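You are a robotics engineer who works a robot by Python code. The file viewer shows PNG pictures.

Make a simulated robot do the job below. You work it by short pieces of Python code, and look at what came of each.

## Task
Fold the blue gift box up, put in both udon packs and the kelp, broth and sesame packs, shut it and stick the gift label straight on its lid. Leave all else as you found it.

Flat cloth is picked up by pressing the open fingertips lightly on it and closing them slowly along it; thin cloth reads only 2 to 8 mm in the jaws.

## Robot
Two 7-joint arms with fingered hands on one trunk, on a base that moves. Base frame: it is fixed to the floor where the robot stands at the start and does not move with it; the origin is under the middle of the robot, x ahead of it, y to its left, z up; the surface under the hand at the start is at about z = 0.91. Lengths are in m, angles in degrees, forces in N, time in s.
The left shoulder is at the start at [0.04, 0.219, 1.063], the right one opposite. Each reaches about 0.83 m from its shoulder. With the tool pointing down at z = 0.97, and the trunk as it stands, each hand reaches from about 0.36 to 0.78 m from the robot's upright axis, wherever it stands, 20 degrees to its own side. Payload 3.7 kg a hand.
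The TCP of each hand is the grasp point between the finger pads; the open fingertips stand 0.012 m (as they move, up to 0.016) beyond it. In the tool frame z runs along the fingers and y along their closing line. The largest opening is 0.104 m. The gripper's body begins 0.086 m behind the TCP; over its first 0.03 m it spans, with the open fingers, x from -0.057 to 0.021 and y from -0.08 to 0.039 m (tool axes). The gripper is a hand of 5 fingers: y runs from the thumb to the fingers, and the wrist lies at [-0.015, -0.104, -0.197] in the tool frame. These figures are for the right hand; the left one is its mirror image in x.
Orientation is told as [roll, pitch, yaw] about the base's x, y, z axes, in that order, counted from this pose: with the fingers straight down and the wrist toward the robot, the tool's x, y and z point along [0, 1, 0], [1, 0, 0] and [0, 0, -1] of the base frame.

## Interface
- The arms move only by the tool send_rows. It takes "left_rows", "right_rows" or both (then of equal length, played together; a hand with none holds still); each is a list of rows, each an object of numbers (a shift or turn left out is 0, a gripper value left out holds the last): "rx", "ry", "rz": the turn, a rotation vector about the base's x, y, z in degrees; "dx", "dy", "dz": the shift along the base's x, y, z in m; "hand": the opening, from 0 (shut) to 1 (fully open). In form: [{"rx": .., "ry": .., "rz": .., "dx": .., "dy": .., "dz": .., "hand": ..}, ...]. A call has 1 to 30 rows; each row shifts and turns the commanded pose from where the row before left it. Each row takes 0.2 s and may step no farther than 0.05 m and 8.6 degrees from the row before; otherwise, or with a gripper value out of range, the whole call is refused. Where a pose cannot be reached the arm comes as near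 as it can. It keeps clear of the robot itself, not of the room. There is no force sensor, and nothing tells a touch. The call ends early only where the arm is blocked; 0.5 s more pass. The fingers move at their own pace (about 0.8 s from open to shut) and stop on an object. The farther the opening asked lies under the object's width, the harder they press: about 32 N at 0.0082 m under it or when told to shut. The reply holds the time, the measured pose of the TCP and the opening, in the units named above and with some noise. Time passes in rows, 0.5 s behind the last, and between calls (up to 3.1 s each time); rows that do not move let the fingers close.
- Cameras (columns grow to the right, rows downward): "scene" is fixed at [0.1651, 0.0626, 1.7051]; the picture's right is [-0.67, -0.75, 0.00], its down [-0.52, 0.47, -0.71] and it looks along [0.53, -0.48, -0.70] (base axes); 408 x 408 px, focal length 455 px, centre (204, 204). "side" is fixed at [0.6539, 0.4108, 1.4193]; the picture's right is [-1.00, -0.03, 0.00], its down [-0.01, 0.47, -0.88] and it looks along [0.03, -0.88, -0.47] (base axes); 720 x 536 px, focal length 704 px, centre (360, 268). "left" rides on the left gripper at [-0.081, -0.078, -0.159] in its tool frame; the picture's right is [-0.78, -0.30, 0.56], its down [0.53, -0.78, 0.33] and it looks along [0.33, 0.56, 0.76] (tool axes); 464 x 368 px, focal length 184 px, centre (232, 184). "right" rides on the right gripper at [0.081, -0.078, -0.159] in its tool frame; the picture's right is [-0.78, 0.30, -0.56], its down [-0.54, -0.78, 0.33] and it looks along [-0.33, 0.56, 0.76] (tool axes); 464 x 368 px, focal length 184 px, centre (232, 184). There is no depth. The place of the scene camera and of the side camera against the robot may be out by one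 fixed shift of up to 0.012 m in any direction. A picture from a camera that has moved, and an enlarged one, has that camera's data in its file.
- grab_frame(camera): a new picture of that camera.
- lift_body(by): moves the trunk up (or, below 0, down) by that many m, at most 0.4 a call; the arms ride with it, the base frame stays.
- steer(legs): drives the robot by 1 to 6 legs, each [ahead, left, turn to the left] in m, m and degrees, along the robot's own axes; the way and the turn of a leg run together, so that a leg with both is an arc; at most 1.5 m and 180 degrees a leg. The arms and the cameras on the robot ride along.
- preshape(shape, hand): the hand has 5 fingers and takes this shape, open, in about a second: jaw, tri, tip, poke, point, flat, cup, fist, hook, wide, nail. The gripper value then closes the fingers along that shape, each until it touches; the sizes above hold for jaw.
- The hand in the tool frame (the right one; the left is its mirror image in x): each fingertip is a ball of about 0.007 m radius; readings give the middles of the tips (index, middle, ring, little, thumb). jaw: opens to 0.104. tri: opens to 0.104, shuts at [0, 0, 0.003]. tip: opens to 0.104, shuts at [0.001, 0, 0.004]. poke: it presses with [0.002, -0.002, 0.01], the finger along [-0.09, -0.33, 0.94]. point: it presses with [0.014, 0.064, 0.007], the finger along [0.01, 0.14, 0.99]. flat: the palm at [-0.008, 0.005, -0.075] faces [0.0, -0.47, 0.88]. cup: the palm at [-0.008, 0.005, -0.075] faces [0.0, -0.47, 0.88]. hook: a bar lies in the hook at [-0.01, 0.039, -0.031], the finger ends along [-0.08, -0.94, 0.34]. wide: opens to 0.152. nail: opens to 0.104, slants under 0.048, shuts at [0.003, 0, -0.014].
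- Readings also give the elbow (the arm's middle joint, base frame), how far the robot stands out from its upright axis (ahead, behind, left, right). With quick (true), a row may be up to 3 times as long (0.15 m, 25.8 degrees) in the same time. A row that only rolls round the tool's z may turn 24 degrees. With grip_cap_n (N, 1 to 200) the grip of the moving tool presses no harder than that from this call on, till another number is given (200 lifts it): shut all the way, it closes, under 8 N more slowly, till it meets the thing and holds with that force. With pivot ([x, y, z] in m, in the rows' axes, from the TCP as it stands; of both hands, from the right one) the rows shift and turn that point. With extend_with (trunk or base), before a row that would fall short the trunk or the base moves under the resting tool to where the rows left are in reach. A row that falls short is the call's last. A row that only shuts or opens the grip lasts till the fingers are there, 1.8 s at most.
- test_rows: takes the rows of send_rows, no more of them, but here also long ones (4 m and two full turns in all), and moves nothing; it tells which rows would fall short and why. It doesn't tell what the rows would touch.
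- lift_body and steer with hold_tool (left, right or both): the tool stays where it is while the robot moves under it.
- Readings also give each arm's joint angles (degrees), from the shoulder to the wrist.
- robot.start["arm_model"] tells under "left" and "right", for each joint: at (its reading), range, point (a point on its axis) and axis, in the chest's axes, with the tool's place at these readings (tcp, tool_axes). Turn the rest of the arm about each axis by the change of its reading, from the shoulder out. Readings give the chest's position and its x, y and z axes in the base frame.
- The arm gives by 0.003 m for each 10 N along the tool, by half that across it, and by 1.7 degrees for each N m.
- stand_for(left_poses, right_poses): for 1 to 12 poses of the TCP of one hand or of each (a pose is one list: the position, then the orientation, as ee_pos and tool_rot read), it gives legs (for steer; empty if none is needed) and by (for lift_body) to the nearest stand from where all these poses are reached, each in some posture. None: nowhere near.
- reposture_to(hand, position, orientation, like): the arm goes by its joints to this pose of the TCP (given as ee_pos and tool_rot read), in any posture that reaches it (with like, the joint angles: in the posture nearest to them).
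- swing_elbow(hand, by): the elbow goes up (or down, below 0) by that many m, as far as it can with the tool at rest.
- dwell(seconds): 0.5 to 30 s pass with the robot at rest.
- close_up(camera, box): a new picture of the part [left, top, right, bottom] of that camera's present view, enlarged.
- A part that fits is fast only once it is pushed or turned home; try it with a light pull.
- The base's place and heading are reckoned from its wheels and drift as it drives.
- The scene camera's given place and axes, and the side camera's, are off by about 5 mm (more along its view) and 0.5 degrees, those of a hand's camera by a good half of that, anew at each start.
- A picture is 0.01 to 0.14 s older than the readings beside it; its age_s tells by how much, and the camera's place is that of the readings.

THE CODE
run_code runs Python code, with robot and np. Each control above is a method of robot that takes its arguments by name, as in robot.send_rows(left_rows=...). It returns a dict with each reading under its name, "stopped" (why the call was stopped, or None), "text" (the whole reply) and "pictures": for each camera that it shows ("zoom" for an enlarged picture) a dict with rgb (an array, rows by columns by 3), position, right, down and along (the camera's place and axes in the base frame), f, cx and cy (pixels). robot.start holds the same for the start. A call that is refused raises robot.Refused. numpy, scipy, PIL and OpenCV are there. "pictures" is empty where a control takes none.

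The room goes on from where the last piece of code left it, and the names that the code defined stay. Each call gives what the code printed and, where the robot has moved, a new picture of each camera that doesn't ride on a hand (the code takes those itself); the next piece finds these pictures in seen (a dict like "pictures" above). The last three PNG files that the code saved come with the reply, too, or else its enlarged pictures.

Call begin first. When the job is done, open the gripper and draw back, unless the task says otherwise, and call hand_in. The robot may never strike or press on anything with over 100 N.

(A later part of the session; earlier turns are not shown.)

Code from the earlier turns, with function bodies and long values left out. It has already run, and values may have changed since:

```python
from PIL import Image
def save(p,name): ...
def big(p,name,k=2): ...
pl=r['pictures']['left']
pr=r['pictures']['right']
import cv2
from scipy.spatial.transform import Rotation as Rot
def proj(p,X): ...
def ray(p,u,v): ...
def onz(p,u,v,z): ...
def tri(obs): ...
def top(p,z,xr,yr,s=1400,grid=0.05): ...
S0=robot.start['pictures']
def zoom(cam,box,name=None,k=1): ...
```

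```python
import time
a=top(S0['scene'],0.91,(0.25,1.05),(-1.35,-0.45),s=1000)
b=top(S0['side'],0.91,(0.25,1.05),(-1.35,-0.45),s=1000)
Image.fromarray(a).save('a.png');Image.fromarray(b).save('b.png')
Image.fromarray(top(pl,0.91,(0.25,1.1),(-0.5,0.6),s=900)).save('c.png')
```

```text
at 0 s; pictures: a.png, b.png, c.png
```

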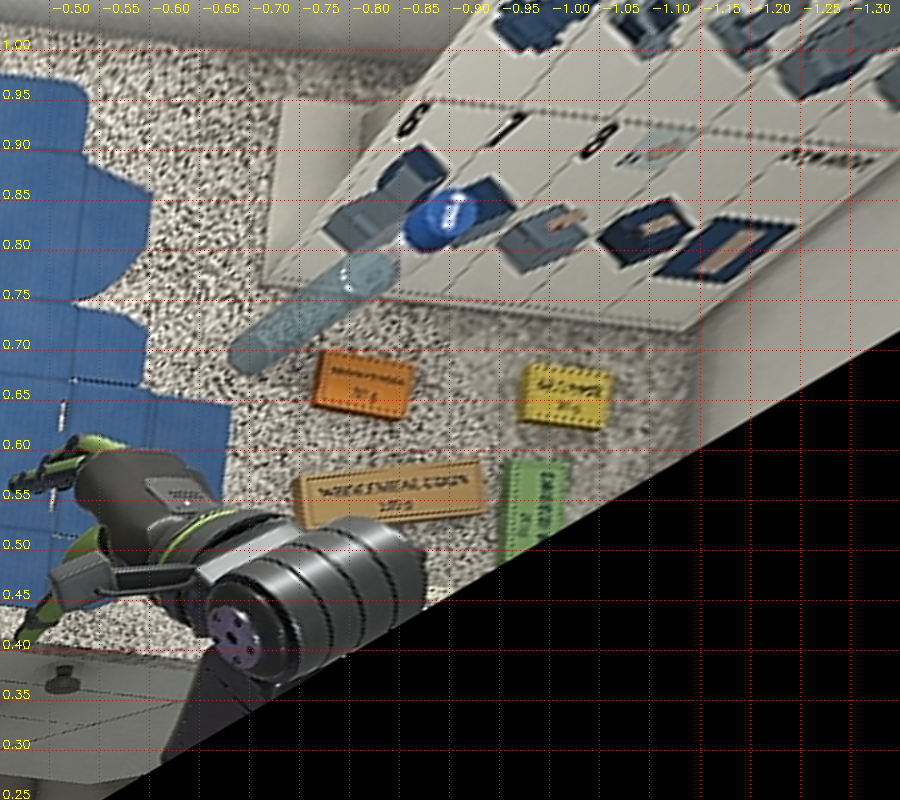

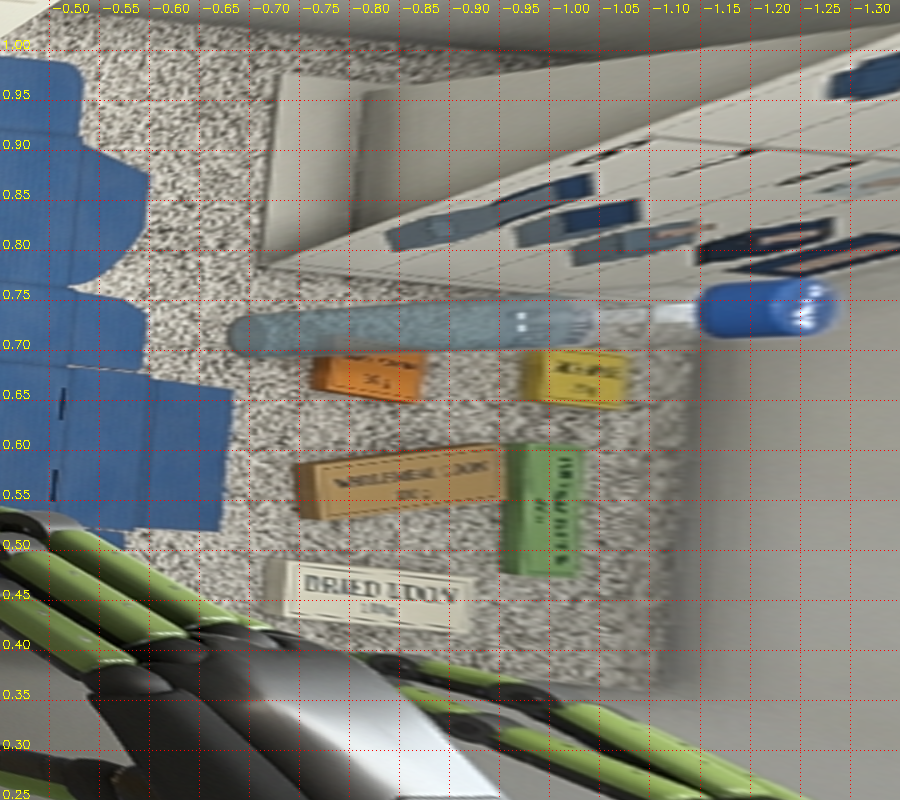

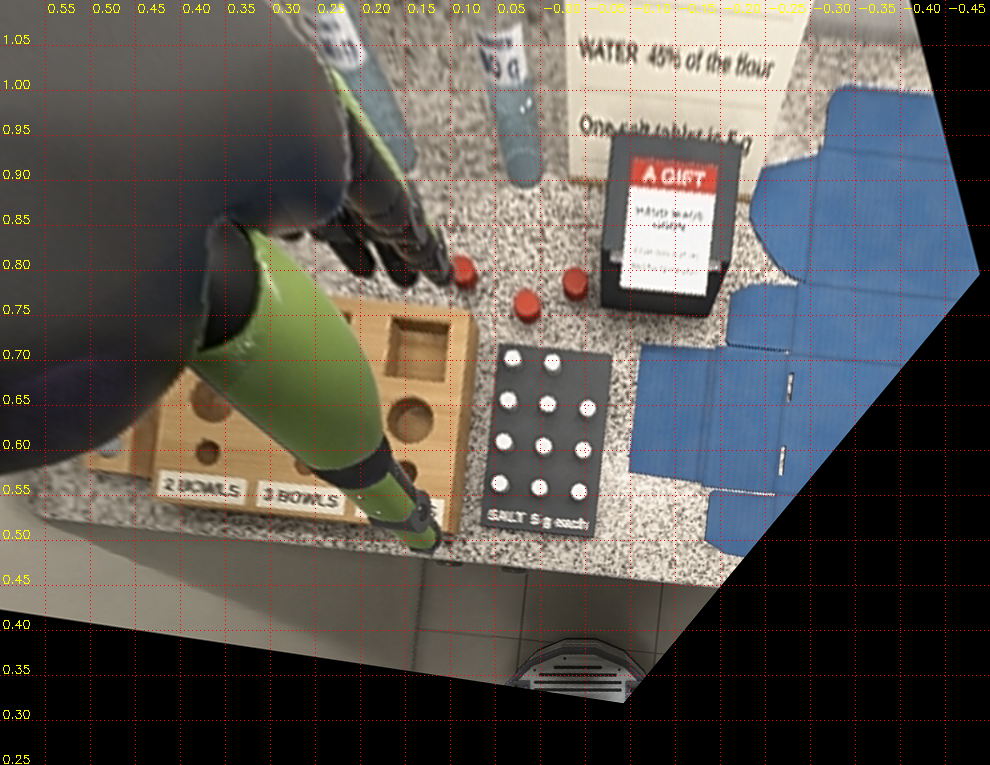

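```python
R0=np.array([[0,1,0],[1,0,0],[0,0,-1.]])
def rpy2R(rpy): return Rot.from_euler('xyz',rpy,degrees=True).as_matrix()@R0
def R2rpy(R): return Rot.from_matrix(R@R0.T).as_euler('xyz',degrees=True)
LAST=dict(robot.start)
def upd(r):
    for k,v in r.items():
        if k not in('pictures',): LAST[k]=v
    return r
def meas(h): return np.array(LAST[h+'_ee_pos'],float), rpy2R(LAST[h+'_tool_rot'])
def brief():
    for h in('left','right'):
        print(h,np.round(LAST[h+'_ee_pos'],4).tolist(),LAST[h+'_tool_rot'],LAST[h+'_gripper_width'],LAST[h+'_shape'],'q',LAST[h+'_joint angles'],'elb',LAST[h+'_elbow'])
r=upd(robot.send_rows(right_rows=[{'dz':0.03}]*2))
r=upd(robot.steer(legs=[[0,0,-6],[0.05,-0.318,0]]))
print(r['text'])
```

```text
t: 5.0
left_ee_pos: [0.5461, -0.3623, 1.1541]
left_tool_rot: [0.1, 0.2, -6.5]
left_gripper_width: 0.1036
left_shape: jaw
left_fingertips: [[-0.0058, 0.0566, 0.0028], [0.0107, 0.0598, 0.0036], [0.0281, 0.0602, -0.0011], [0.0433, 0.0569, -0.0195], [0.0001, -0.0591, 0.001]]
left_joint angles: [117.3, 11.7, -74.0, 71.9, -103.6, 100.2, -122.3]
left_elbow: [0.3616, -0.0897, 1.2095]
right_ee_pos: [0.3973, -0.7032, 1.1596]
right_tool_rot: [0.1, 0.1, -6.5]
right_gripper_width: 0.1039
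right_shape: jaw
right_fingertips: [[0.0066, 0.0581, 0.0028], [-0.0108, 0.0588, 0.0047], [-0.0275, 0.0599, 0.0], [-0.043, 0.0565, -0.019], [0.0007, -0.0583, 0.0018]]
right_joint angles: [104.1, 59.5, -45.4, 99.4, 81.8, -115.8, 33.4]
right_elbow: [0.1638, -0.8189, 1.1198]
trunk travel left (down, up): [-0.3, 0.171]
robot x, y, heading: [0.016, -0.3164, -6.3]
stands out: [0.608, 0.398, 0.336, 0.563]
chest position: [0.0181, -0.3179, 1.0626]
chest axes: [[0.9937, -0.1122, -0.0018], [0.1122, 0.9937, 0.0016], [0.0016, -0.0018, 1.0]]
at 5 s; pictures: scene, side
```

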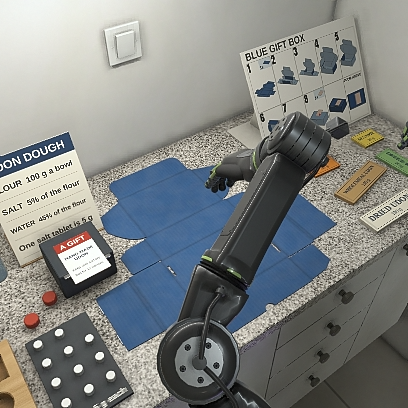

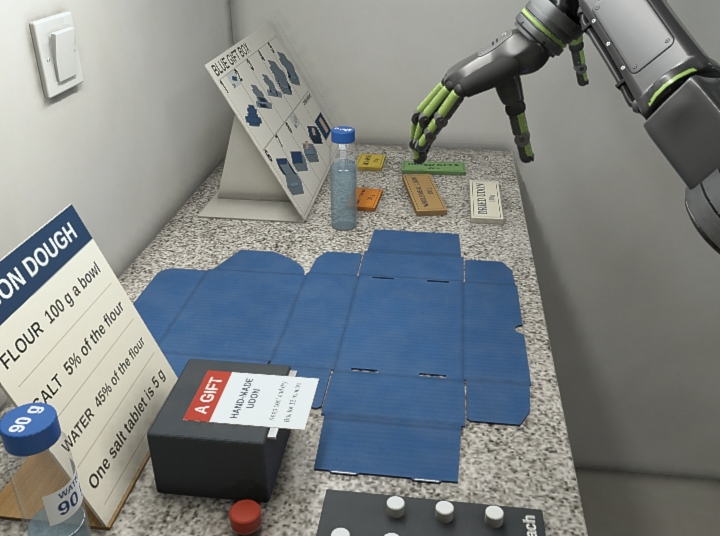

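```python
CMD={}
def sync(h=None):
    for k in ([h] if h else ['left','right']): CMD[k]=meas(k)
sync()
def crop_at(cam,X,half,name=None,k=1):
    p=CAM[cam]; u,v=proj(p,X); W,H=(720,536) if cam=='side' else (408,408)
    hw=half; hh=half*H/W
    u=np.clip(u,hw,W-hw); v=np.clip(v,hh,H-hh)
    return zoom(cam,[u-hw,v-hh,u+hw,v+hh],name,k)
CAM={c:{k:v for k,v in S0[c].items() if k!='rgb'} for c in('scene','side')}
ims=[];TIPS={}
for sh,hv in [('poke',None),('point',None),('nail',None),('nail',0.4),('nail',0.0),('flat',None),('hook',None),('tip',0.0),('jaw',0.0)]:
    if LAST['left_shape']!=sh: r=upd(robot.preshape(shape=sh,hand='left'))
    if hv is not None: r=upd(robot.send_rows(left_rows=[{'hand':hv}]))
    print(sh,hv,LAST['left_gripper_width'],LAST['left_fingertips'],LAST['left_ee_pos'],LAST['left_tool_rot'])
    TIPS[(sh,hv)]=np.array(LAST['left_fingertips'])
    z=crop_at('side',meas('left')[0]+[0,0,0.06],100)
    im=np.ascontiguousarray(np.asarray(z['rgb']).astype(np.uint8)); cv2.putText(im,'%s %s'%(sh,hv),(10,30),0,1,(255,0,0),2)
    ims.append(im)
Image.fromarray(np.vstack([np.hstack(ims[0:2]),np.hstack(ims[2:4])])).save('a.png')
Image.fromarray(np.vstack([np.hstack(ims[4:6]),np.hstack(ims[6:8])])).save('b.png')
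Image.fromarray(ims[8]).save('c.png')
```

```text
poke None 0.0 [[-0.001, 0.007, 0.0057], [0.0089, -0.0036, -0.0411], [0.0255, -0.0068, -0.0518], [0.0387, -0.0091, -0.0566], [-0.0108, 0.0017, -0.0386]] [0.5458, -0.3625, 1.1541] [0.1, 0.2, -6.5]
point None 0.0 [[-0.0139, 0.0674, -0.0015], [0.0091, -0.0085, -0.0518], [0.0252, -0.0097, -0.0592], [0.0389, -0.0109, -0.0611], [-0.018, 0.0347, -0.0271]] [0.5459, -0.3624, 1.1541] [0.1, 0.2, -6.5]
nail None 0.0923 [[-0.0011, 0.0589, 0.002], [0.0091, -0.0034, -0.048], [0.0242, -0.0082, -0.0583], [0.035, -0.0087, -0.0626], [-0.0014, -0.0544, 0.0032]] [0.546, -0.3624, 1.154] [0.1, 0.2, -6.5]
nail 0.4 0.0417 [[-0.0011, 0.0278, -0.0144], [0.0091, -0.0039, -0.0468], [0.0247, -0.007, -0.0546], [0.0358, -0.0076, -0.0617], [-0.0015, -0.0294, -0.0148]] [0.5455, -0.3604, 1.154] [0.1, 0.2, -6.5]
nail 0.0 0.0 [[-0.0038, 0.0053, -0.0123], [0.0091, -0.0039, -0.0468], [0.0247, -0.007, -0.0546], [0.0358, -0.0076, -0.0617], [-0.0011, -0.0064, -0.0135]] [0.5453, -0.3602, 1.1555] [0.1, 0.2, -6.5]
flat None 0.0961 [[-0.0094, 0.0914, -0.0184], [0.0109, 0.0989, -0.0128], [0.0331, 0.0919, -0.0181], [0.0552, 0.0673, -0.0282], [-0.0452, 0.0541, -0.0457]] [0.5455, -0.3602, 1.1553] [0.1, 0.2, -6.6]
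hook None 0.0402 [[-0.0081, 0.0338, -0.0167], [0.011, 0.0405, -0.0077], [0.0283, 0.0339, -0.0135], [0.0477, 0.0272, -0.0277], [-0.049, 0.0499, -0.0428]] [0.5453, -0.3601, 1.1555] [0.1, 0.2, -6.5]
tip 0.0 0.0 [[-0.0023, 0.0048, 0.004], [0.0087, -0.004, -0.0475], [0.0248, -0.0071, -0.0546], [0.0356, -0.0072, -0.0605], [0.0005, -0.007, 0.0039]] [0.5453, -0.3602, 1.1554] [0.1, 0.2, -6.5]
jaw 0.0 0.0076 [[-0.0057, 0.0302, 0.004], [0.0114, 0.0042, 0.0048], [0.0283, 0.0039, 0.0006], [0.0414, 0.005, -0.0119], [-0.0005, -0.0043, 0.003]] [0.5453, -0.3602, 1.1555] [0.1, 0.2, -6.5]
at 28 s; pictures: scene, side, a.png, b.png, c.png
```

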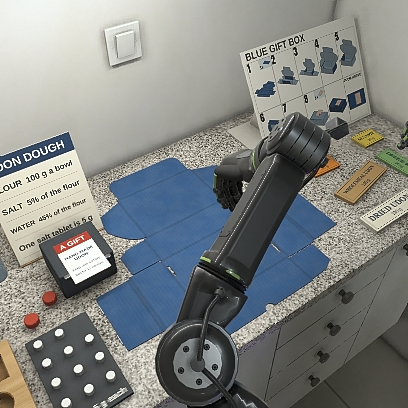

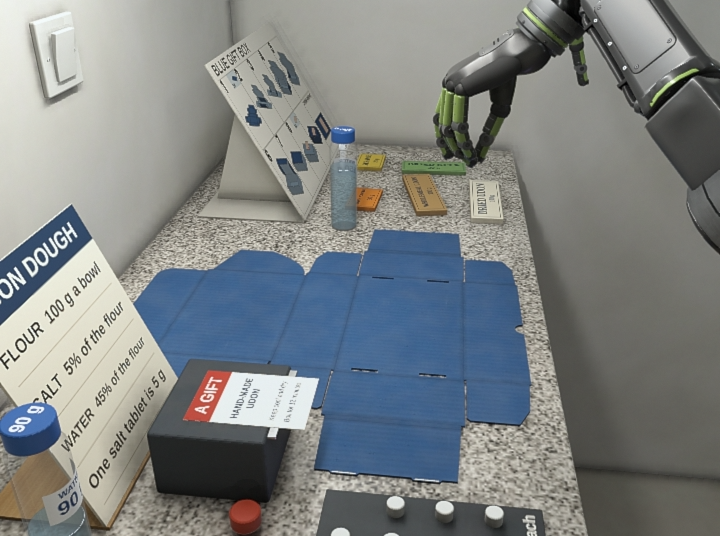

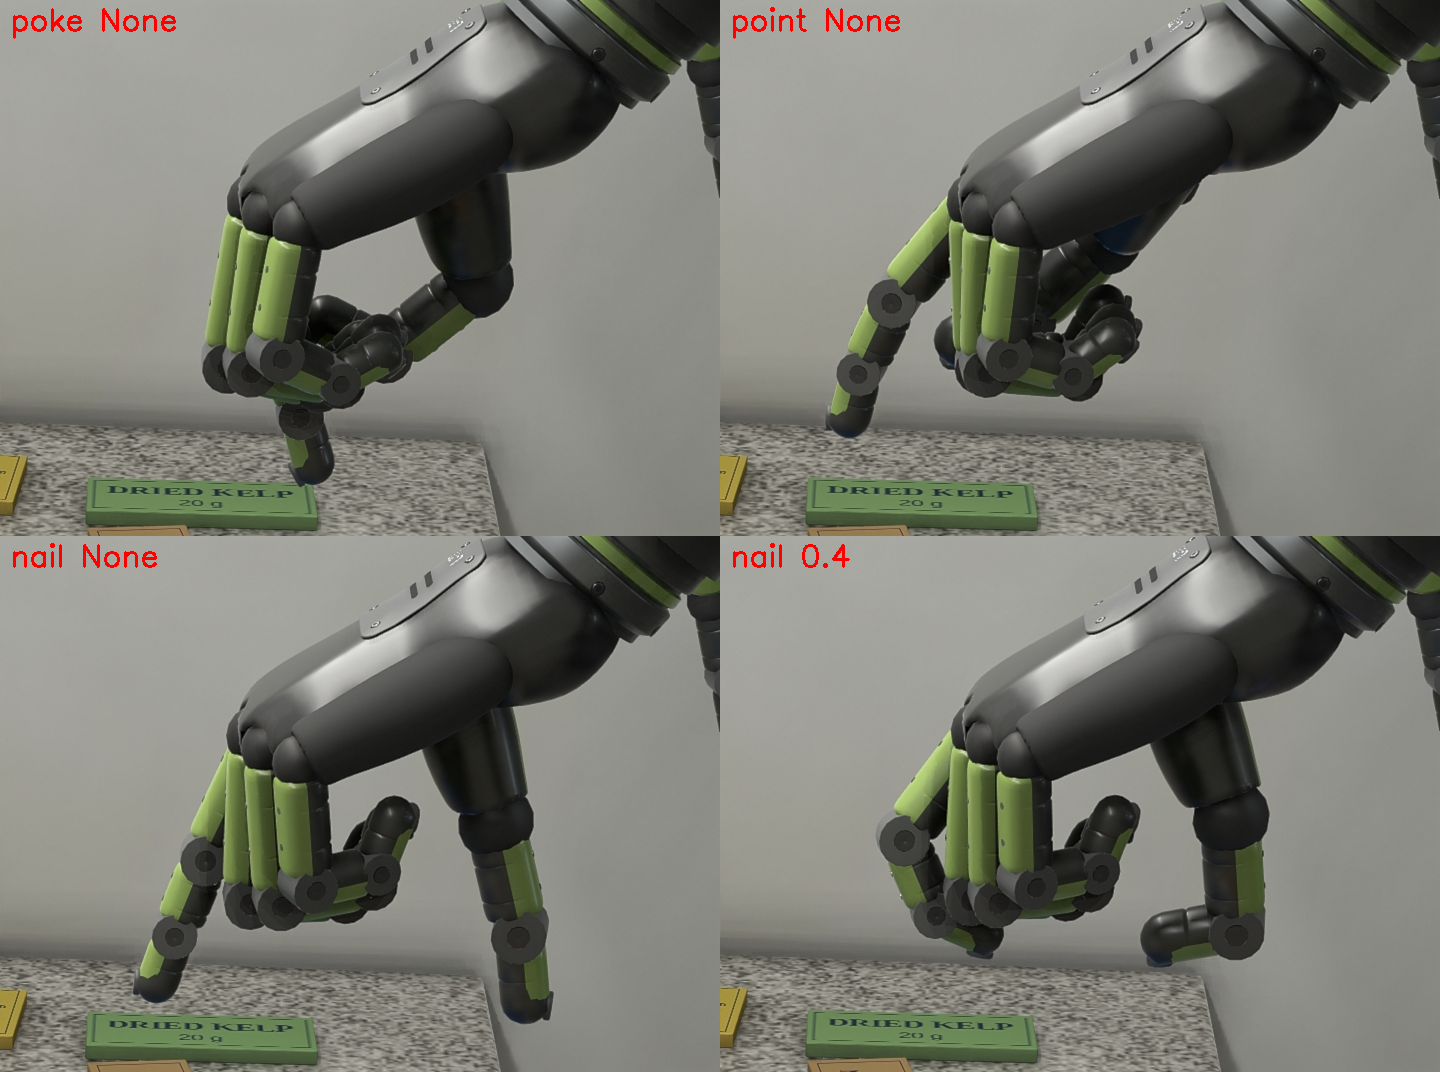

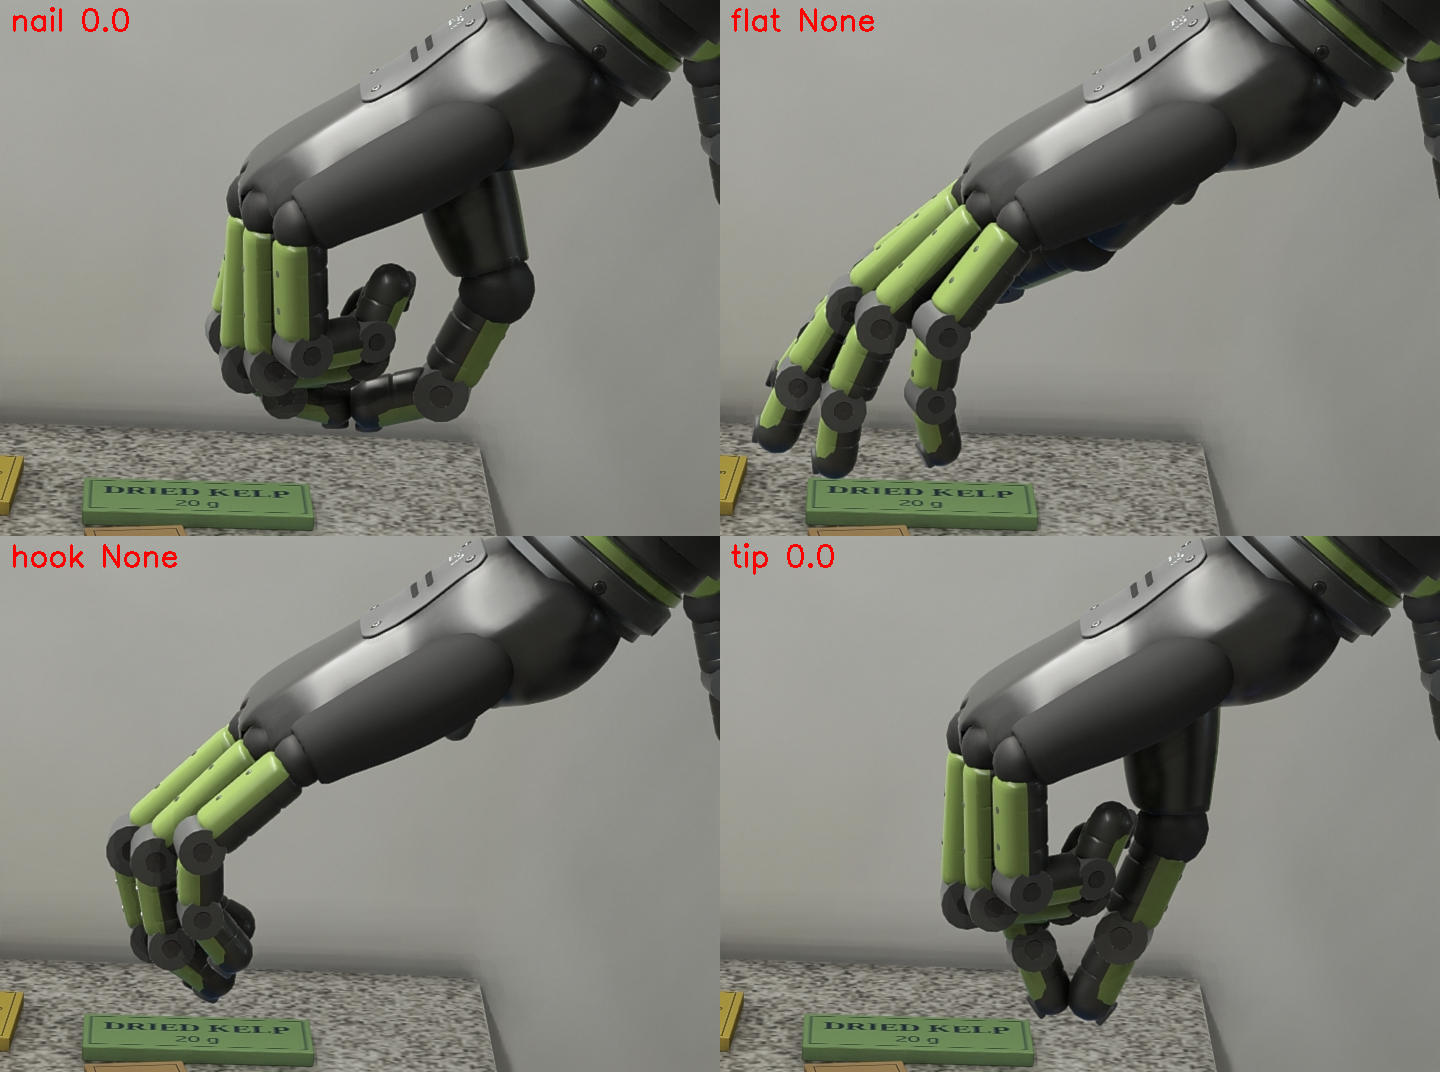

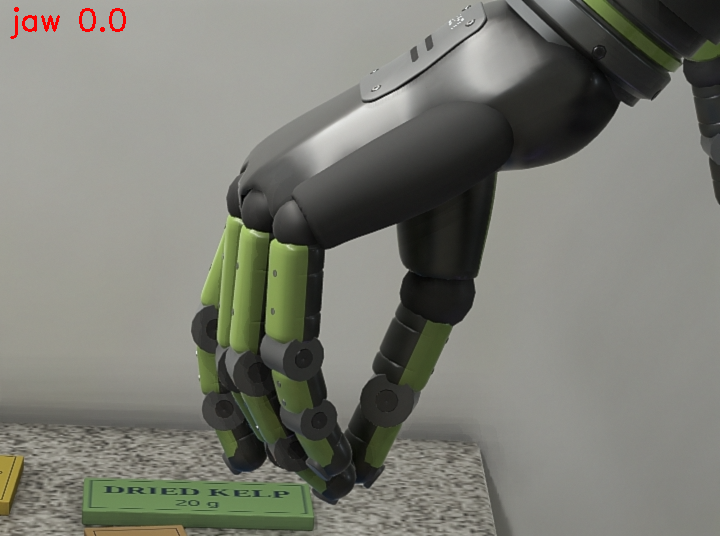

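```python
lib=r'''
from scipy.optimize import least_squares
from scipy.spatial.transform import Slerp
AM=robot.start['arm_model']
def rv(v,deg=True): return Rot.from_rotvec(np.asarray(v,float),degrees=deg).as_matrix()
def rodr(a,t):
    K=np.array([[0,-a[2],a[1]],[a[2],0,-a[0]],[-a[1],a[0],0]]); return np.eye(3)+np.sin(t)*K+(1-np.cos(t))*K@K
AMn={h:dict(at=np.array(AM[h]['at']),pt=np.array(AM[h]['point']),ax=np.array(AM[h]['axis'])/np.linalg.norm(AM[h]['axis'],axis=1)[:,None],tcp=np.array(AM[h]['tcp']),R=Rot.from_matrix(np.array(AM[h]['tool_axes']).T).as_matrix(),rng=np.array(AM[h]['range'])) for h in('left','right')}
def chest(): return np.array(LAST['chest position']),np.array(LAST['chest axes']).T
def fk(h,q,ch=None,full=False):
    m=AMn[h]; c,C=ch if ch is not None else chest()
    R=C.copy(); t=c.copy(); pts=[];axs=[]
    d=np.radians(np.asarray(q)-m['at'])
    for i in range(7):
        pts.append(R@m['pt'][i]+t); axs.append(R@m['ax'][i])
        Ri=rodr(m['ax'][i],d[i]); t=t+R@(m['pt'][i]-Ri@m['pt'][i]); R=R@Ri
    p=R@m['tcp']+t; Rt=R@m['R']
    return (p,Rt,np.array(pts),np.array(axs)) if full else (p,Rt)
def ik(h,p,R,q0=None,ch=None,margin=2,it=80):
    m=AMn[h]; q=np.array(q0 if q0 is not None else LAST[h+'_joint angles'],float)
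    lo=m['rng'][:,0]+margin; hi=m['rng'][:,1]-margin; q=np.clip(q,lo,hi)
    for _ in range(it):
        pp,RR,pts,axs=fk(h,q,ch,True)
        e=np.r_[p-pp,0.2*Rot.from_matrix(R@RR.T).as_rotvec()]
        if np.linalg.norm(e)<2e-4: break
        J=np.vstack([np.cross(axs,pp-pts).T,0.2*axs.T])
        w=np.ones(7)
        for k in range(3):
            Jw=J*w; dq=np.degrees(w*(Jw.T@np.linalg.solve(Jw@Jw.T+1e-4*np.eye(6),e)))
            bad=((q>=hi-1e-6)&(dq>0))|((q<=lo+1e-6)&(dq<0))
            if not bad.any(): break
            w[bad]=0
        dq*=min(1,15/np.abs(dq).max()) if np.abs(dq).max()>0 else 1
        q=np.clip(q+dq,lo,hi)
    return q,float(np.linalg.norm(e))
def ikall(h,p,R,ch=None,n=25,seed=0):
    rs=np.random.RandomState(seed); m=AMn[h]; out=[]
    for i in range(n):
        q0=m['rng'][:,0]+rs.rand(7)*(m['rng'][:,1]-m['rng'][:,0])
        q,e=ik(h,p,R,q0,ch)
        if e<1e-3:
            mg=np.minimum(q-m['rng'][:,0],m['rng'][:,1]-q).min(); out.append((mg,q))
    out.sort(key=lambda a:-a[0]); return out
def angd(Ra,Rb): return np.degrees(Rot.from_matrix(Ra@Rb.T).magnitude())
def mkrows(starts,wps,step=0.025,astep=6.0):
    # wps: {hand:[(p,R[,grip]),...]} of equal length
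    hs=list(wps); rows={h:[] for h in hs}; poses={h:[] for h in hs}; cur=dict(starts)
    for i in range(len(wps[hs[0]])):
        n=1
        for h in hs:
            p,R=wps[h][i][:2]; n=max(n,int(np.ceil(np.linalg.norm(p-cur[h][0])/step-1e-6)),int(np.ceil(angd(R,cur[h][1])/astep-1e-6)))
        for h in hs:
            w=wps[h][i]; p,R=np.asarray(w[0],float),w[1]; g=w[2] if len(w)>2 else None
            dp=(p-cur[h][0])/n; dr=Rot.from_matrix(R@cur[h][1].T).as_rotvec(degrees=True)/n
            for k in range(n):
                row=dict(dx=float(dp[0]),dy=float(dp[1]),dz=float(dp[2]),rx=float(dr[0]),ry=float(dr[1]),rz=float(dr[2]))
                if g is not None: row['hand']=float(g)
                rows[h].append(row); poses[h].append((cur[h][0]+dp*(k+1),rv(dr*(k+1))@cur[h][1]))
            cur[h]=(p,R)
    return rows,poses
def err(h):
    p,R=meas(h); return np.round((p-CMD[h][0])*1000,1),np.round(Rot.from_matrix(R@CMD[h][1].T).as_rotvec(degrees=True),1)
class Short(Exception): pass
def go(left=None,right=None,step=0.025,astep=6.0,test=False,quiet=False,**kw):
    wps={}
    for h,w in(('left',left),('right',right)):
        if w is not None: wps[h]=[w] if isinstance(w,tuple) else list(w)
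    if len(wps)==2:
        n=max(len(w) for w in wps.values())
        for h in wps: wps[h]+= [wps[h][-1]]*(n-len(wps[h]))
    rows,poses=mkrows({h:CMD[h] for h in wps},wps,step,astep)
    N=len(next(iter(rows.values())))
    if test:
        if N>30: rows,poses=mkrows({h:CMD[h] for h in wps},wps,1,170)
        r=robot.test_rows(**{h+'_rows':rows[h][:30] for h in rows}); print(r['text']); return r
    for a in range(0,N,30):
        r=upd(robot.send_rows(**{h+'_rows':rows[h][a:a+30] for h in rows},**kw))
        for h in rows: CMD[h]=poses[h][min(a+30,N)-1]
        extra=[l for l in r['text'].split('\n') if l and not l.startswith(('t:','left_','right_','trunk travel','robot x','stands out','chest '))]
        if extra: print('NOTE',extra)
        if r['stopped']:
            print('STOPPED',r['stopped'],{h:err(h) for h in rows})
            for h in rows: sync(h)
            raise Short(r['stopped'])
    if not quiet:
        for h in rows: print(h,np.round(meas(h)[0],4),LAST[h+'_tool_rot'],'err',*err(h),'w',LAST[h+'_gripper_width'])
    return r
def rel(h,d,r=None,g=None):
    p,R=CMD[h]; return (p+np.asarray(d,float),R if r is None else rv(r)@R,g)
def grip(h,g,n=1,**kw):
    return upd(robot.send_rows(**{h+'_rows':[{'hand':float(g)}]+[{}]*(n-1)},**kw))
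def shape(h,s): return upd(robot.preshape(shape=s,hand=h))
def tips(h):
    p,R=meas(h); return np.array(LAST[h+'_fingertips'])@R.T+p
'''
open('lib1.py','w').write(lib); exec(lib)
for h in('left','right'):
    p,R=fk(h,LAST[h+'_joint angles']); print(p-meas(h)[0],angd(R,meas(h)[1]))
shape('left','jaw'); sync()
go(left=(np.array([0.55,-0.25,1.10]),rpy2R([0,0,-20])),right=(np.array([0.48,-0.56,1.12]),rpy2R([0,0,10])))
brief()
```

```text
[-0.00178517  0.00128907  0.00090124] 0.2342374152947076
[-0.00259632  0.00188781  0.00128626] 0.24618006347068527
NOTE ["left joints allow a turn about the tool's z of: [30.0, -110.0]", "right joints allow a turn about the tool's z of: [120.0, -100.0]"]
left [ 0.5488 -0.2512  1.1006] [0.2, -0.1, -19.6] err [-1.2 -1.2  0.6] [ 0.2 -0.2  0.4] w 0.0969
right [ 0.479  -0.5611  1.1195] [0.2, 0.1, 10.3] err [-1.  -1.1 -0.5] [0.2 0.1 0.3] w 0.1041
left [0.5488, -0.2512, 1.1006] [0.2, -0.1, -19.6] 0.0969 jaw q [108.2, 34.9, -70.4, 92.4, -100.1, 92.9, -136.4] elb [0.3536, 0.0338, 1.1531]
right [0.479, -0.5611, 1.1195] [0.2, 0.1, 10.3] 0.1041 jaw q [105.4, 45.1, -61.0, 97.8, 84.2, -98.1, 35.4] elb [0.2365, -0.7716, 1.1369]
at 31 s; pictures: scene, side
```

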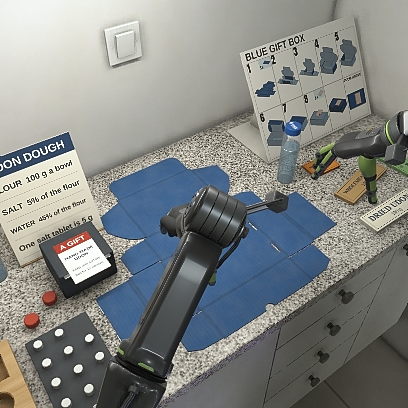

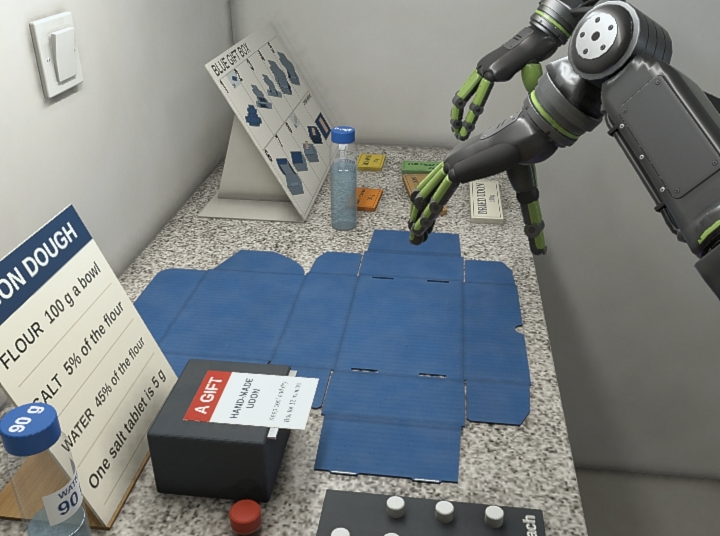

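```python
def mosaic(cam,n=2):
    W,H={'side':(720,536),'scene':(408,408)}.get(cam,(464,368))
    base=robot.grab_frame(camera=cam)['pictures'][cam]
    out=np.zeros((H*n,W*n,3),np.uint8)
    for i in range(n):
        for j in range(n):
            x0,x1=round(W*j/n),round(W*(j+1)/n); y0,y1=round(H*i/n),round(H*(i+1)/n)
            z=robot.close_up(camera=cam,box=[x0,y0,x1,y1])['pictures']['zoom']
            s=base['f']*n/z['f']
            M=np.array([[s,0,base['cx']*n-z['cx']*s+0.5*s-0.5],[0,s,base['cy']*n-z['cy']*s+0.5*s-0.5]])
            w=cv2.warpAffine(np.asarray(z['rgb']).astype(np.uint8),M,(W*n,H*n),flags=cv2.INTER_LINEAR,borderMode=cv2.BORDER_REPLICATE)
            out[y0*n:y1*n,x0*n:x1*n]=w[y0*n:y1*n,x0*n:x1*n]
    p=dict(base); p.update(rgb=out,f=base['f']*n,cx=base['cx']*n,cy=base['cy']*n,cam=cam)
    return p
VIEWS=[]
t0=time.time()
for (lp,lr),(rp,rr) in [(([0.55,-0.22,1.06],[0,0,-20]),([0.48,-0.58,1.06],[0,0,10])),
                        (([0.60,-0.16,1.08],[0,-15,-50]),([0.52,-0.60,1.08],[0,-15,35])),
                        (([0.58,-0.20,1.14],[0,-25,0]),([0.55,-0.58,1.14],[0,-25,-10])),
                        (([0.55,-0.12,1.05],[-15,0,-35]),([0.46,-0.66,1.05],[15,0,20]))]:
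    go(left=(np.array(lp),rpy2R(lr)),right=(np.array(rp),rpy2R(rr)))
    upd(robot.dwell(seconds=0.5))
    for c in('left','right'): VIEWS.append(mosaic(c,2))
VIEWS.append(mosaic('scene',4));VIEWS.append(mosaic('side',3))
print(time.time()-t0)
Image.fromarray(np.vstack([np.hstack([v['rgb'] for v in VIEWS[0:2]]),np.hstack([v['rgb'] for v in VIEWS[2:4]])])).resize((1392,1104)).save('a.png')
Image.fromarray(VIEWS[-2]['rgb']).resize((1100,1100)).save('b.png')
```

```text
NOTE ["left joints allow a turn about the tool's z of: [30.0, -130.0]", "right joints allow a turn about the tool's z of: [140.0, -110.0]"]
left [ 0.5501 -0.2203  1.0618] [0.2, -0.1, -19.6] err [ 0.1 -0.3  1.8] [ 0.2 -0.2  0.4] w 0.0969
right [ 0.4777 -0.5803  1.0575] [0.2, 0.0, 10.2] err [-2.3 -0.3 -2.5] [0.2 0.  0.2] w 0.1041
NOTE ['left hand out of reach, approached as far as the arm can: row 5 (row 5: joint 7 at its end (1 is at the shoulder); short by 0.007 m and 3.0 degrees)', "left joints allow a turn about the tool's z of: [0.0, -160.0]", "right joints allow a turn about the tool's z of: [180.0, -90.0]"]
left [ 0.5883 -0.1753  1.0756] [-1.1, -11.2, -41.4] err [-11.7 -15.3  -4.4] [2.  3.4 8.3] w 0.0969
right [ 0.5127 -0.5986  1.0762] [0.4, -12.4, 30.6] err [-7.3  1.4 -3.8] [-1.1  2.4 -4.3] w 0.1041
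NOTE ["left joints allow a turn about the tool's z of: [50.0, -120.0]", "right joints allow a turn about the tool's z of: [130.0, -140.0]"]
left [ 0.5662 -0.2162  1.1348] [-2.4, -21.2, 9.1] err [-13.8 -16.2  -5.2] [-2.5  3.6  8.2] w 0.0969
right [ 0.5423 -0.577   1.1363] [1.3, -22.6, -14.5] err [-7.7  3.  -3.7] [ 1.7  2.1 -4. ] w 0.1041
NOTE ["left joints allow a turn about the tool's z of: [10.0, -130.0]", "right joints allow a turn about the tool's z of: [140.0, -80.0]"]
left [ 0.535  -0.1346  1.0462] [-13.9, 5.6, -28.1] err [-15.  -14.6  -3.8] [3.9 4.2 6.8] w 0.0969
right [ 0.4514 -0.6597  1.0468] [14.6, 3.5, 16.7] err [-8.6  0.3 -3.2] [-1.5  3.2 -3.3] w 0.1041
52.53676915168762
at 64 s; pictures: scene, side, a.png, b.png
```

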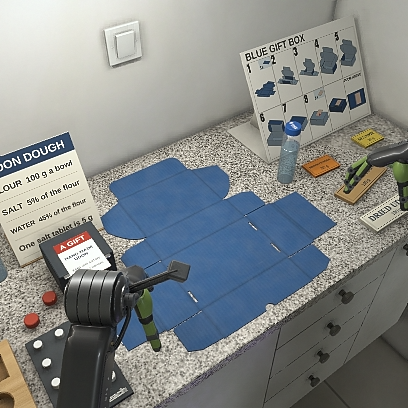

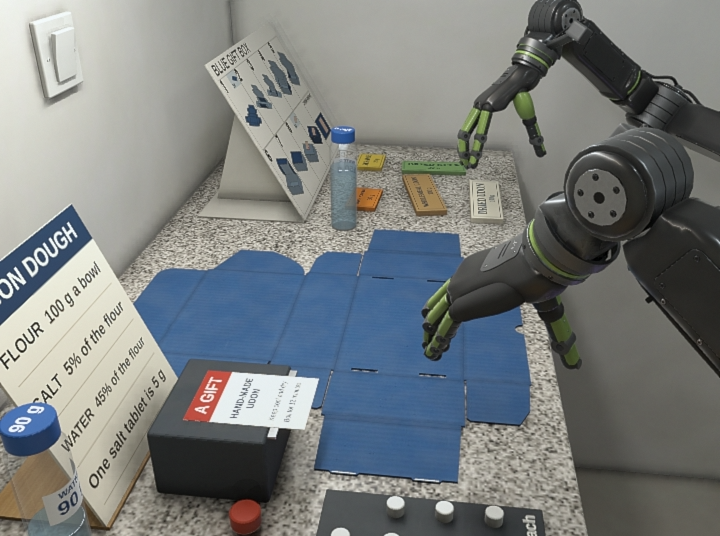

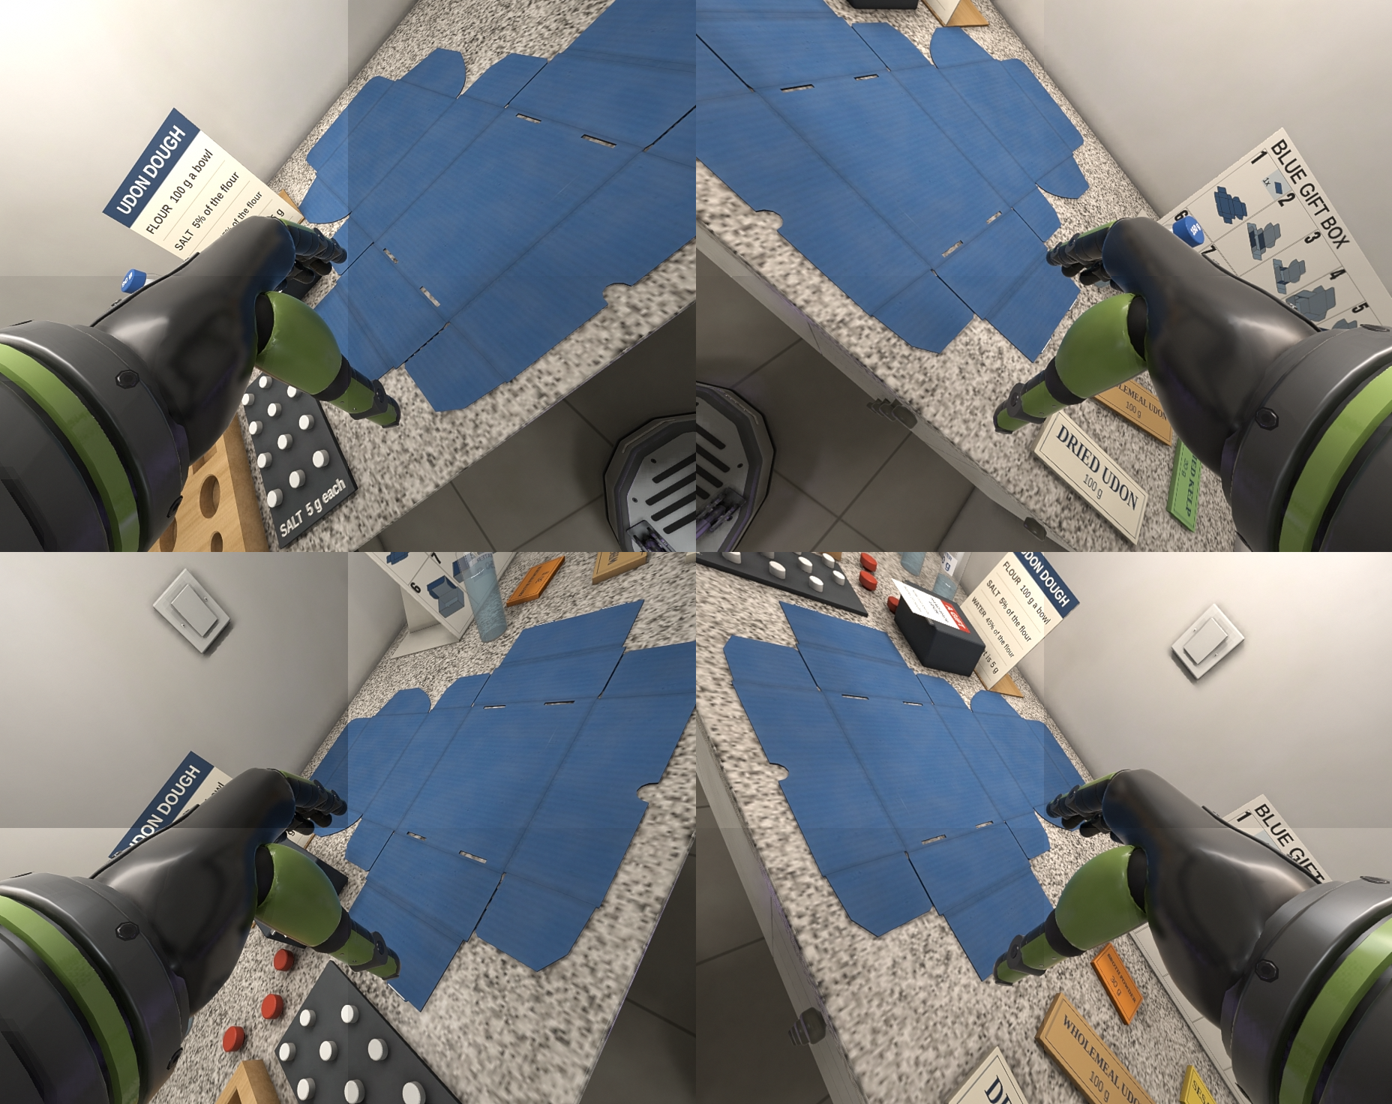

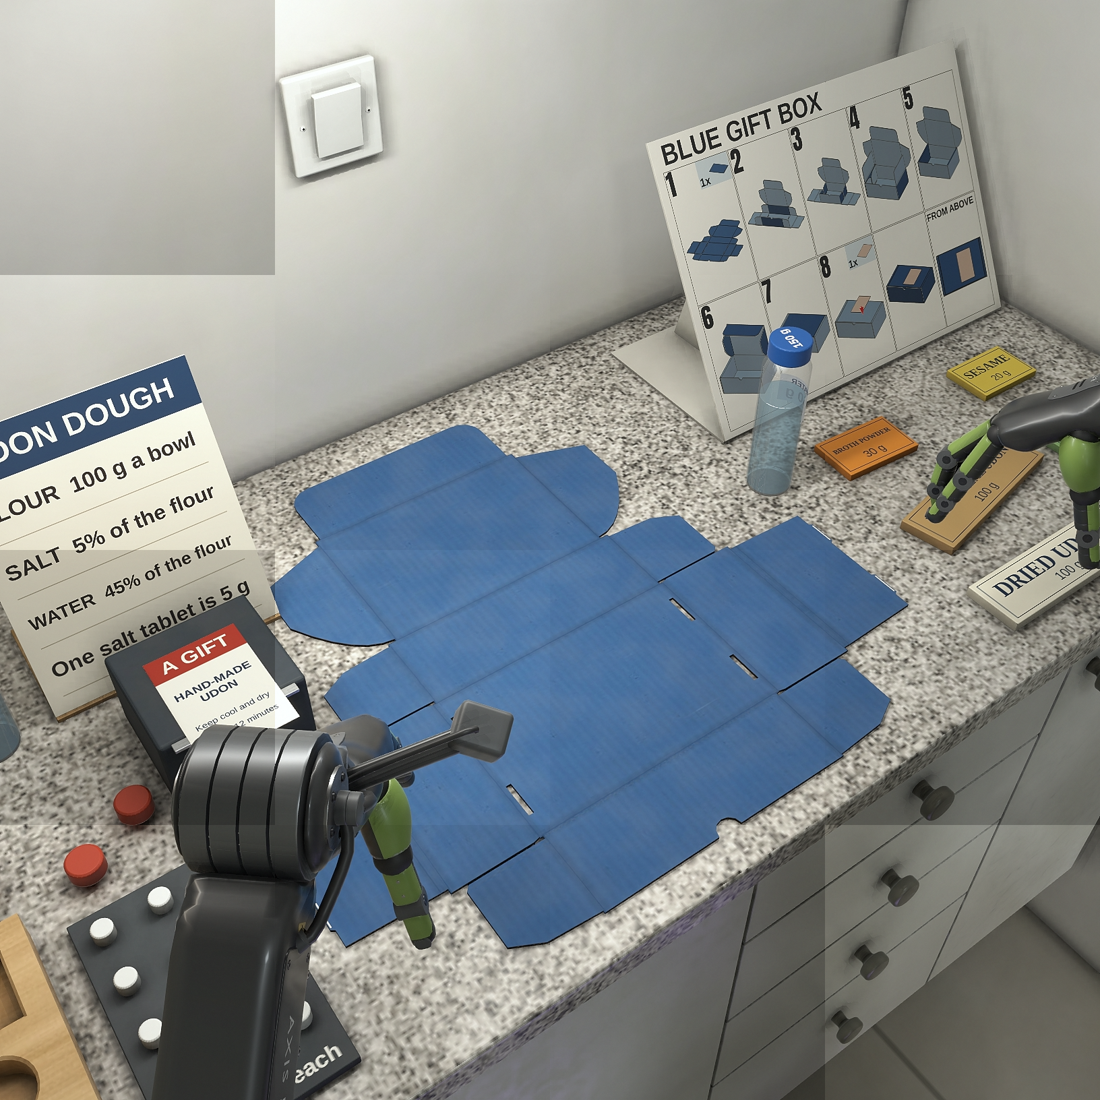

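```python
lib=lib.replace("""if l and not l.startswith(('t:','left_','right_','trunk travel','robot x','stands out','chest '))]""","""if l and not l.startswith(('t:','left_','right_','trunk travel','robot x','stands out','chest ','left joints allow','right joints allow'))]""")
lib=lib.replace("if r['stopped']:","if r['stopped'] or any(('out of reach' in l) or ('short' in l) or ('blocked' in l) for l in extra):")
open('lib1.py','w').write(lib); exec(lib); sync()
XR=(0.35,1.08);YR=(-1.05,0.2);SC=1500
def rect(p,z):
    im=top(p,z,XR,YR,s=SC,grid=0)
    return im
def px2w(uv,z): return np.c_[XR[1]-(uv[:,1]+.5)/SC,YR[1]-(uv[:,0]+.5)/SC,np.full(len(uv),z)]
sift=cv2.SIFT_create(nfeatures=30000,contrastThreshold=0.02)
F=[]
for v in VIEWS:
    im=rect(v,0.91); g=cv2.cvtColor(im,cv2.COLOR_RGB2GRAY)
    k,d=sift.detectAndCompute(g,None); uv=np.array([a.pt for a in k]); F.append((px2w(uv,0.91),d))
from scipy.spatial import cKDTree
M={}
for i in range(len(VIEWS)):
    for j in range(i+1,len(VIEWS)):
        (Pi,di),(Pj,dj)=F[i],F[j]; T=cKDTree(Pj[:,:2]); out=[]
        for a,l in enumerate(T.query_ball_point(Pi[:,:2],0.035)):
            if len(l)<5: continue
            l=np.array(l); dd=np.linalg.norm(dj[l]-di[a],axis=1); o=np.argsort(dd)
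            if dd[o[0]]<0.65*dd[o[1]]: out.append((a,l[o[0]]))
        out=np.array(out)
        if len(out)<20: continue
        A,B=Pi[out[:,0]],Pj[out[:,1]]
        Hm,mask=cv2.findHomography(A[:,:2]*1000,B[:,:2]*1000,cv2.RANSAC,0.8)
        m=mask.ravel()>0
        if m.sum()>=20: M[i,j]=(proj(VIEWS[i],A[m]),proj(VIEWS[j],B[m])); print(i,j,m.sum(),np.round((B[m]-A[m]).mean(0)[:2]*1000,1),end=' | ')
```

```text
0 1 1145 [-2.8  8.9] | 0 2 1481 [ 0.9 -4.7] | 0 3 909 [-1.7  7.5] | 0 4 1877 [2.2 2.5] | 0 5 1638 [-0.7  7.9] | 0 6 2618 [ 1.8 -5.1] | 0 7 1774 [-0.7  7.8] | 0 8 1836 [-13.1  -6.8] | 0 9 2061 [ 1.1 -1.1] | 1 2 819 [  3.4 -13.4] | 1 3 1533 [-0.6  0.1] | 1 4 694 [ 7.8 -7.4] | 1 5 2416 [ 0.4 -0.7] | 1 6 1369 [  3.4 -12.7] | 1 7 2880 [ 0.7 -0.4] | 1 8 1828 [-12.9 -10.3] | 1 9 1365 [ 2.9 -9.4] | 2 3 1423 [-1.2 11.5] | 2 4 994 [1.9 5.2] | 2 5 1270 [-1.7 12.9] | 2 6 2236 [0.1 0.1] | 2 7 1400 [-1.5 12.5] | 2 8 2081 [-12.6  -2.9] | 2 9 1955 [0.3 2.8] | 3 4 509 [ 6.1 -7. ] | 3 5 1271 [-0.2 -0.2] | 3 6 1332 [  1.7 -11.2] | 3 7 2498 [1.2 0.1] | 3 8 2630 [-12.6 -10.1] | 3 9 1934 [ 2.1 -9. ] | 4 5 722 [-5.6  7.2] | 4 6 1581 [-0.6 -6.4] | 4 7 983 [-4.6  7.1] | 4 8 1205 [-15.8  -9.9] | 4 9 1229 [-2.3 -1.8] | 5 6 1825 [  2.8 -13.1] | 5 7 2143 [ 0.5 -0.1] | 5 8 2014 [-14.1 -10.7] | 5 9 2203 [ 3.5 -8.8] | 6 7 2060 [-1.8 12.3] | 6 8 2271 [-13.7  -1.6] | 6 9 2108 [-0.2  3.6] | 7 8 2358 [-12.7 -11.3] | 7 9 2209 [ 1.9 -8.9] | 8 9 4833 [17.1  4.1] |
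at 64 s; pictures: none, as the robot has not moved
```

```python
def corr(p,x):
    # x: 3 shifts (mm, camera axes), 3 turns (deg, camera axes)
    A=np.stack([p['right'],p['down'],p['along']],1); U,_,Vt=np.linalg.svd(A); A=U@Vt
    q=dict(p); q['position']=p['position']+A@(np.asarray(x[:3])/1000); B=A@rv(x[3:6])
    q['right'],q['down'],q['along']=B[:,0],B[:,1],B[:,2]; return q
def onzv(p,uv,z):
    d=p['along']+np.outer((uv[:,0]-p['cx'])/p['f'],p['right'])+np.outer((uv[:,1]-p['cy'])/p['f'],p['down'])
    return p['position']+d*((z-p['position'][2])/d[:,2])[:,None]
rs=np.random.RandomState(0)
MS={k:(lambda ix:(a[ix],b[ix]))(rs.choice(len(a),min(150,len(a)),replace=False)) for k,(a,b) in M.items()}
CI={'left':0,'right':1,'scene':2,'side':3}
def cams(x):
    out=[]
    for i,v in enumerate(VIEWS):
        q=corr(v,x[1+6*CI[v['cam']]:7+6*CI[v['cam']]])
        if i<8: q=corr(q,x[25+6*i:31+6*i])
        out.append(q)
    return out
def res(x):
    cs=cams(x); z=0.91+x[0]/1000; r=[]
    for (i,j),(a,b) in MS.items(): r.append(((onzv(cs[i],a,z)-onzv(cs[j],b,z))[:,:2]*1000/0.8).ravel())
    pr_=np.r_[x[1:13]/np.tile([3,3,3,.3,.3,.3],2),x[13:25]/np.tile([10,10,10,.5,.5,.5],2),x[25:]/np.tile([.7,.7,.7,.1,.1,.1],8)]
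    return np.r_[np.concatenate(r),pr_]
sol=least_squares(res,np.zeros(25+48),loss='soft_l1',f_scale=2)
x=sol.x; print('z',0.91+x[0]/1000); print(np.round(x[1:25].reshape(4,6),2)); print(np.round(x[25:].reshape(8,6),2)); print(np.sqrt(np.mean(res(x)**2))*0.8)
CORR={c:x[1+6*i:7+6*i] for c,i in CI.items()}; ZT=0.91+x[0]/1000
CV=cams(x)
```

```text
z 0.9146156758031488
[[-1.070e+00  5.500e-01  2.900e-01 -3.000e-01  1.500e-01 -2.600e-01]
 [-9.600e-01  9.900e-01  2.300e+00  1.000e-01  3.400e-01  9.000e-02]
 [-3.490e+00 -3.220e+00  1.490e+00  1.000e-02 -5.700e-01 -3.600e-01]
 [-3.200e+00 -1.700e+00  1.283e+01 -4.000e-02  4.000e-01  1.200e-01]]
[[-0.1  -0.74 -1.44  0.04 -0.02 -0.05]
 [ 0.25  0.   -0.73 -0.04  0.08  0.09]
 [-0.18  0.03  0.69 -0.06  0.01  0.03]
 [ 0.18  0.14  0.63 -0.04  0.02  0.01]
 [-0.21  0.82  0.38 -0.02  0.11 -0.02]
 [ 0.02  0.91  0.18  0.07 -0.04 -0.04]
 [ 0.45 -0.06  0.04  0.01 -0.07  0.01]
 [-0.53 -1.08  0.01  0.03 -0.03 -0.05]]
0.19604792213889263
at 64 s; pictures: none, as the robot has not moved
```

```python
np.set_printoptions(suppress=True,linewidth=200)
def fix(p,cam): 
    q=corr(p,CORR[cam]); q['cam']=cam; return q
CAM={c:fix(CAM[c],c) for c in('scene','side')}
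def zoom(cam,box,name=None,k=1):
    r=robot.close_up(camera=cam,box=[int(round(b)) for b in box]); p=fix(r['pictures']['zoom'],cam)
    if name: big(p,name,k)
    return p
def plane_view(p,O,ea,eb,ar,br,s=2000,grid=0.02):
    # picture: up = ea, left = eb
    W=int((br[1]-br[0])*s);H=int((ar[1]-ar[0])*s)
    B,A=np.meshgrid(br[1]-(np.arange(W)+.5)/s,ar[1]-(np.arange(H)+.5)/s)
    P=O+A[...,None]*ea+B[...,None]*eb
    uv=proj(p,P).astype(np.float32)-0.5
    im=np.ascontiguousarray(cv2.remap(np.asarray(p['rgb']).astype(np.uint8),uv[...,0],uv[...,1],cv2.INTER_CUBIC))
    if grid:
        for a in np.arange(np.ceil(ar[0]/grid),ar[1]/grid)*grid:
            r=int((ar[1]-a)*s); im[r:r+1,::6]=(255,80,80); cv2.putText(im,'%d'%round(a*1000),(2,r-2),0,0.4,(255,255,0),1)
        for b in np.arange(np.ceil(br[0]/grid),br[1]/grid)*grid:
            c=int((br[1]-b)*s); im[::6,c:c+1]=(255,80,80); cv2.putText(im,'%d'%round(b*1000),(c+2,12),0,0.4,(255,255,0),1)
    return im
th=np.radians(-6.0); O=np.array([0.618,-0.385,ZT+0.002]); ea=np.array([np.cos(th),np.sin(th),0]); eb=np.array([-np.sin(th),np.cos(th),0])
Image.fromarray(plane_view(CV[8],O,ea,eb,(-0.21,0.43),(-0.33,0.33),s=2200)).save('a.png')
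Image.fromarray(plane_view(CV[2],O,ea,eb,(-0.21,0.43),(-0.33,0.33),s=2200)).save('b.png')
```

```text
at 64 s; pictures: a.png, b.png
```

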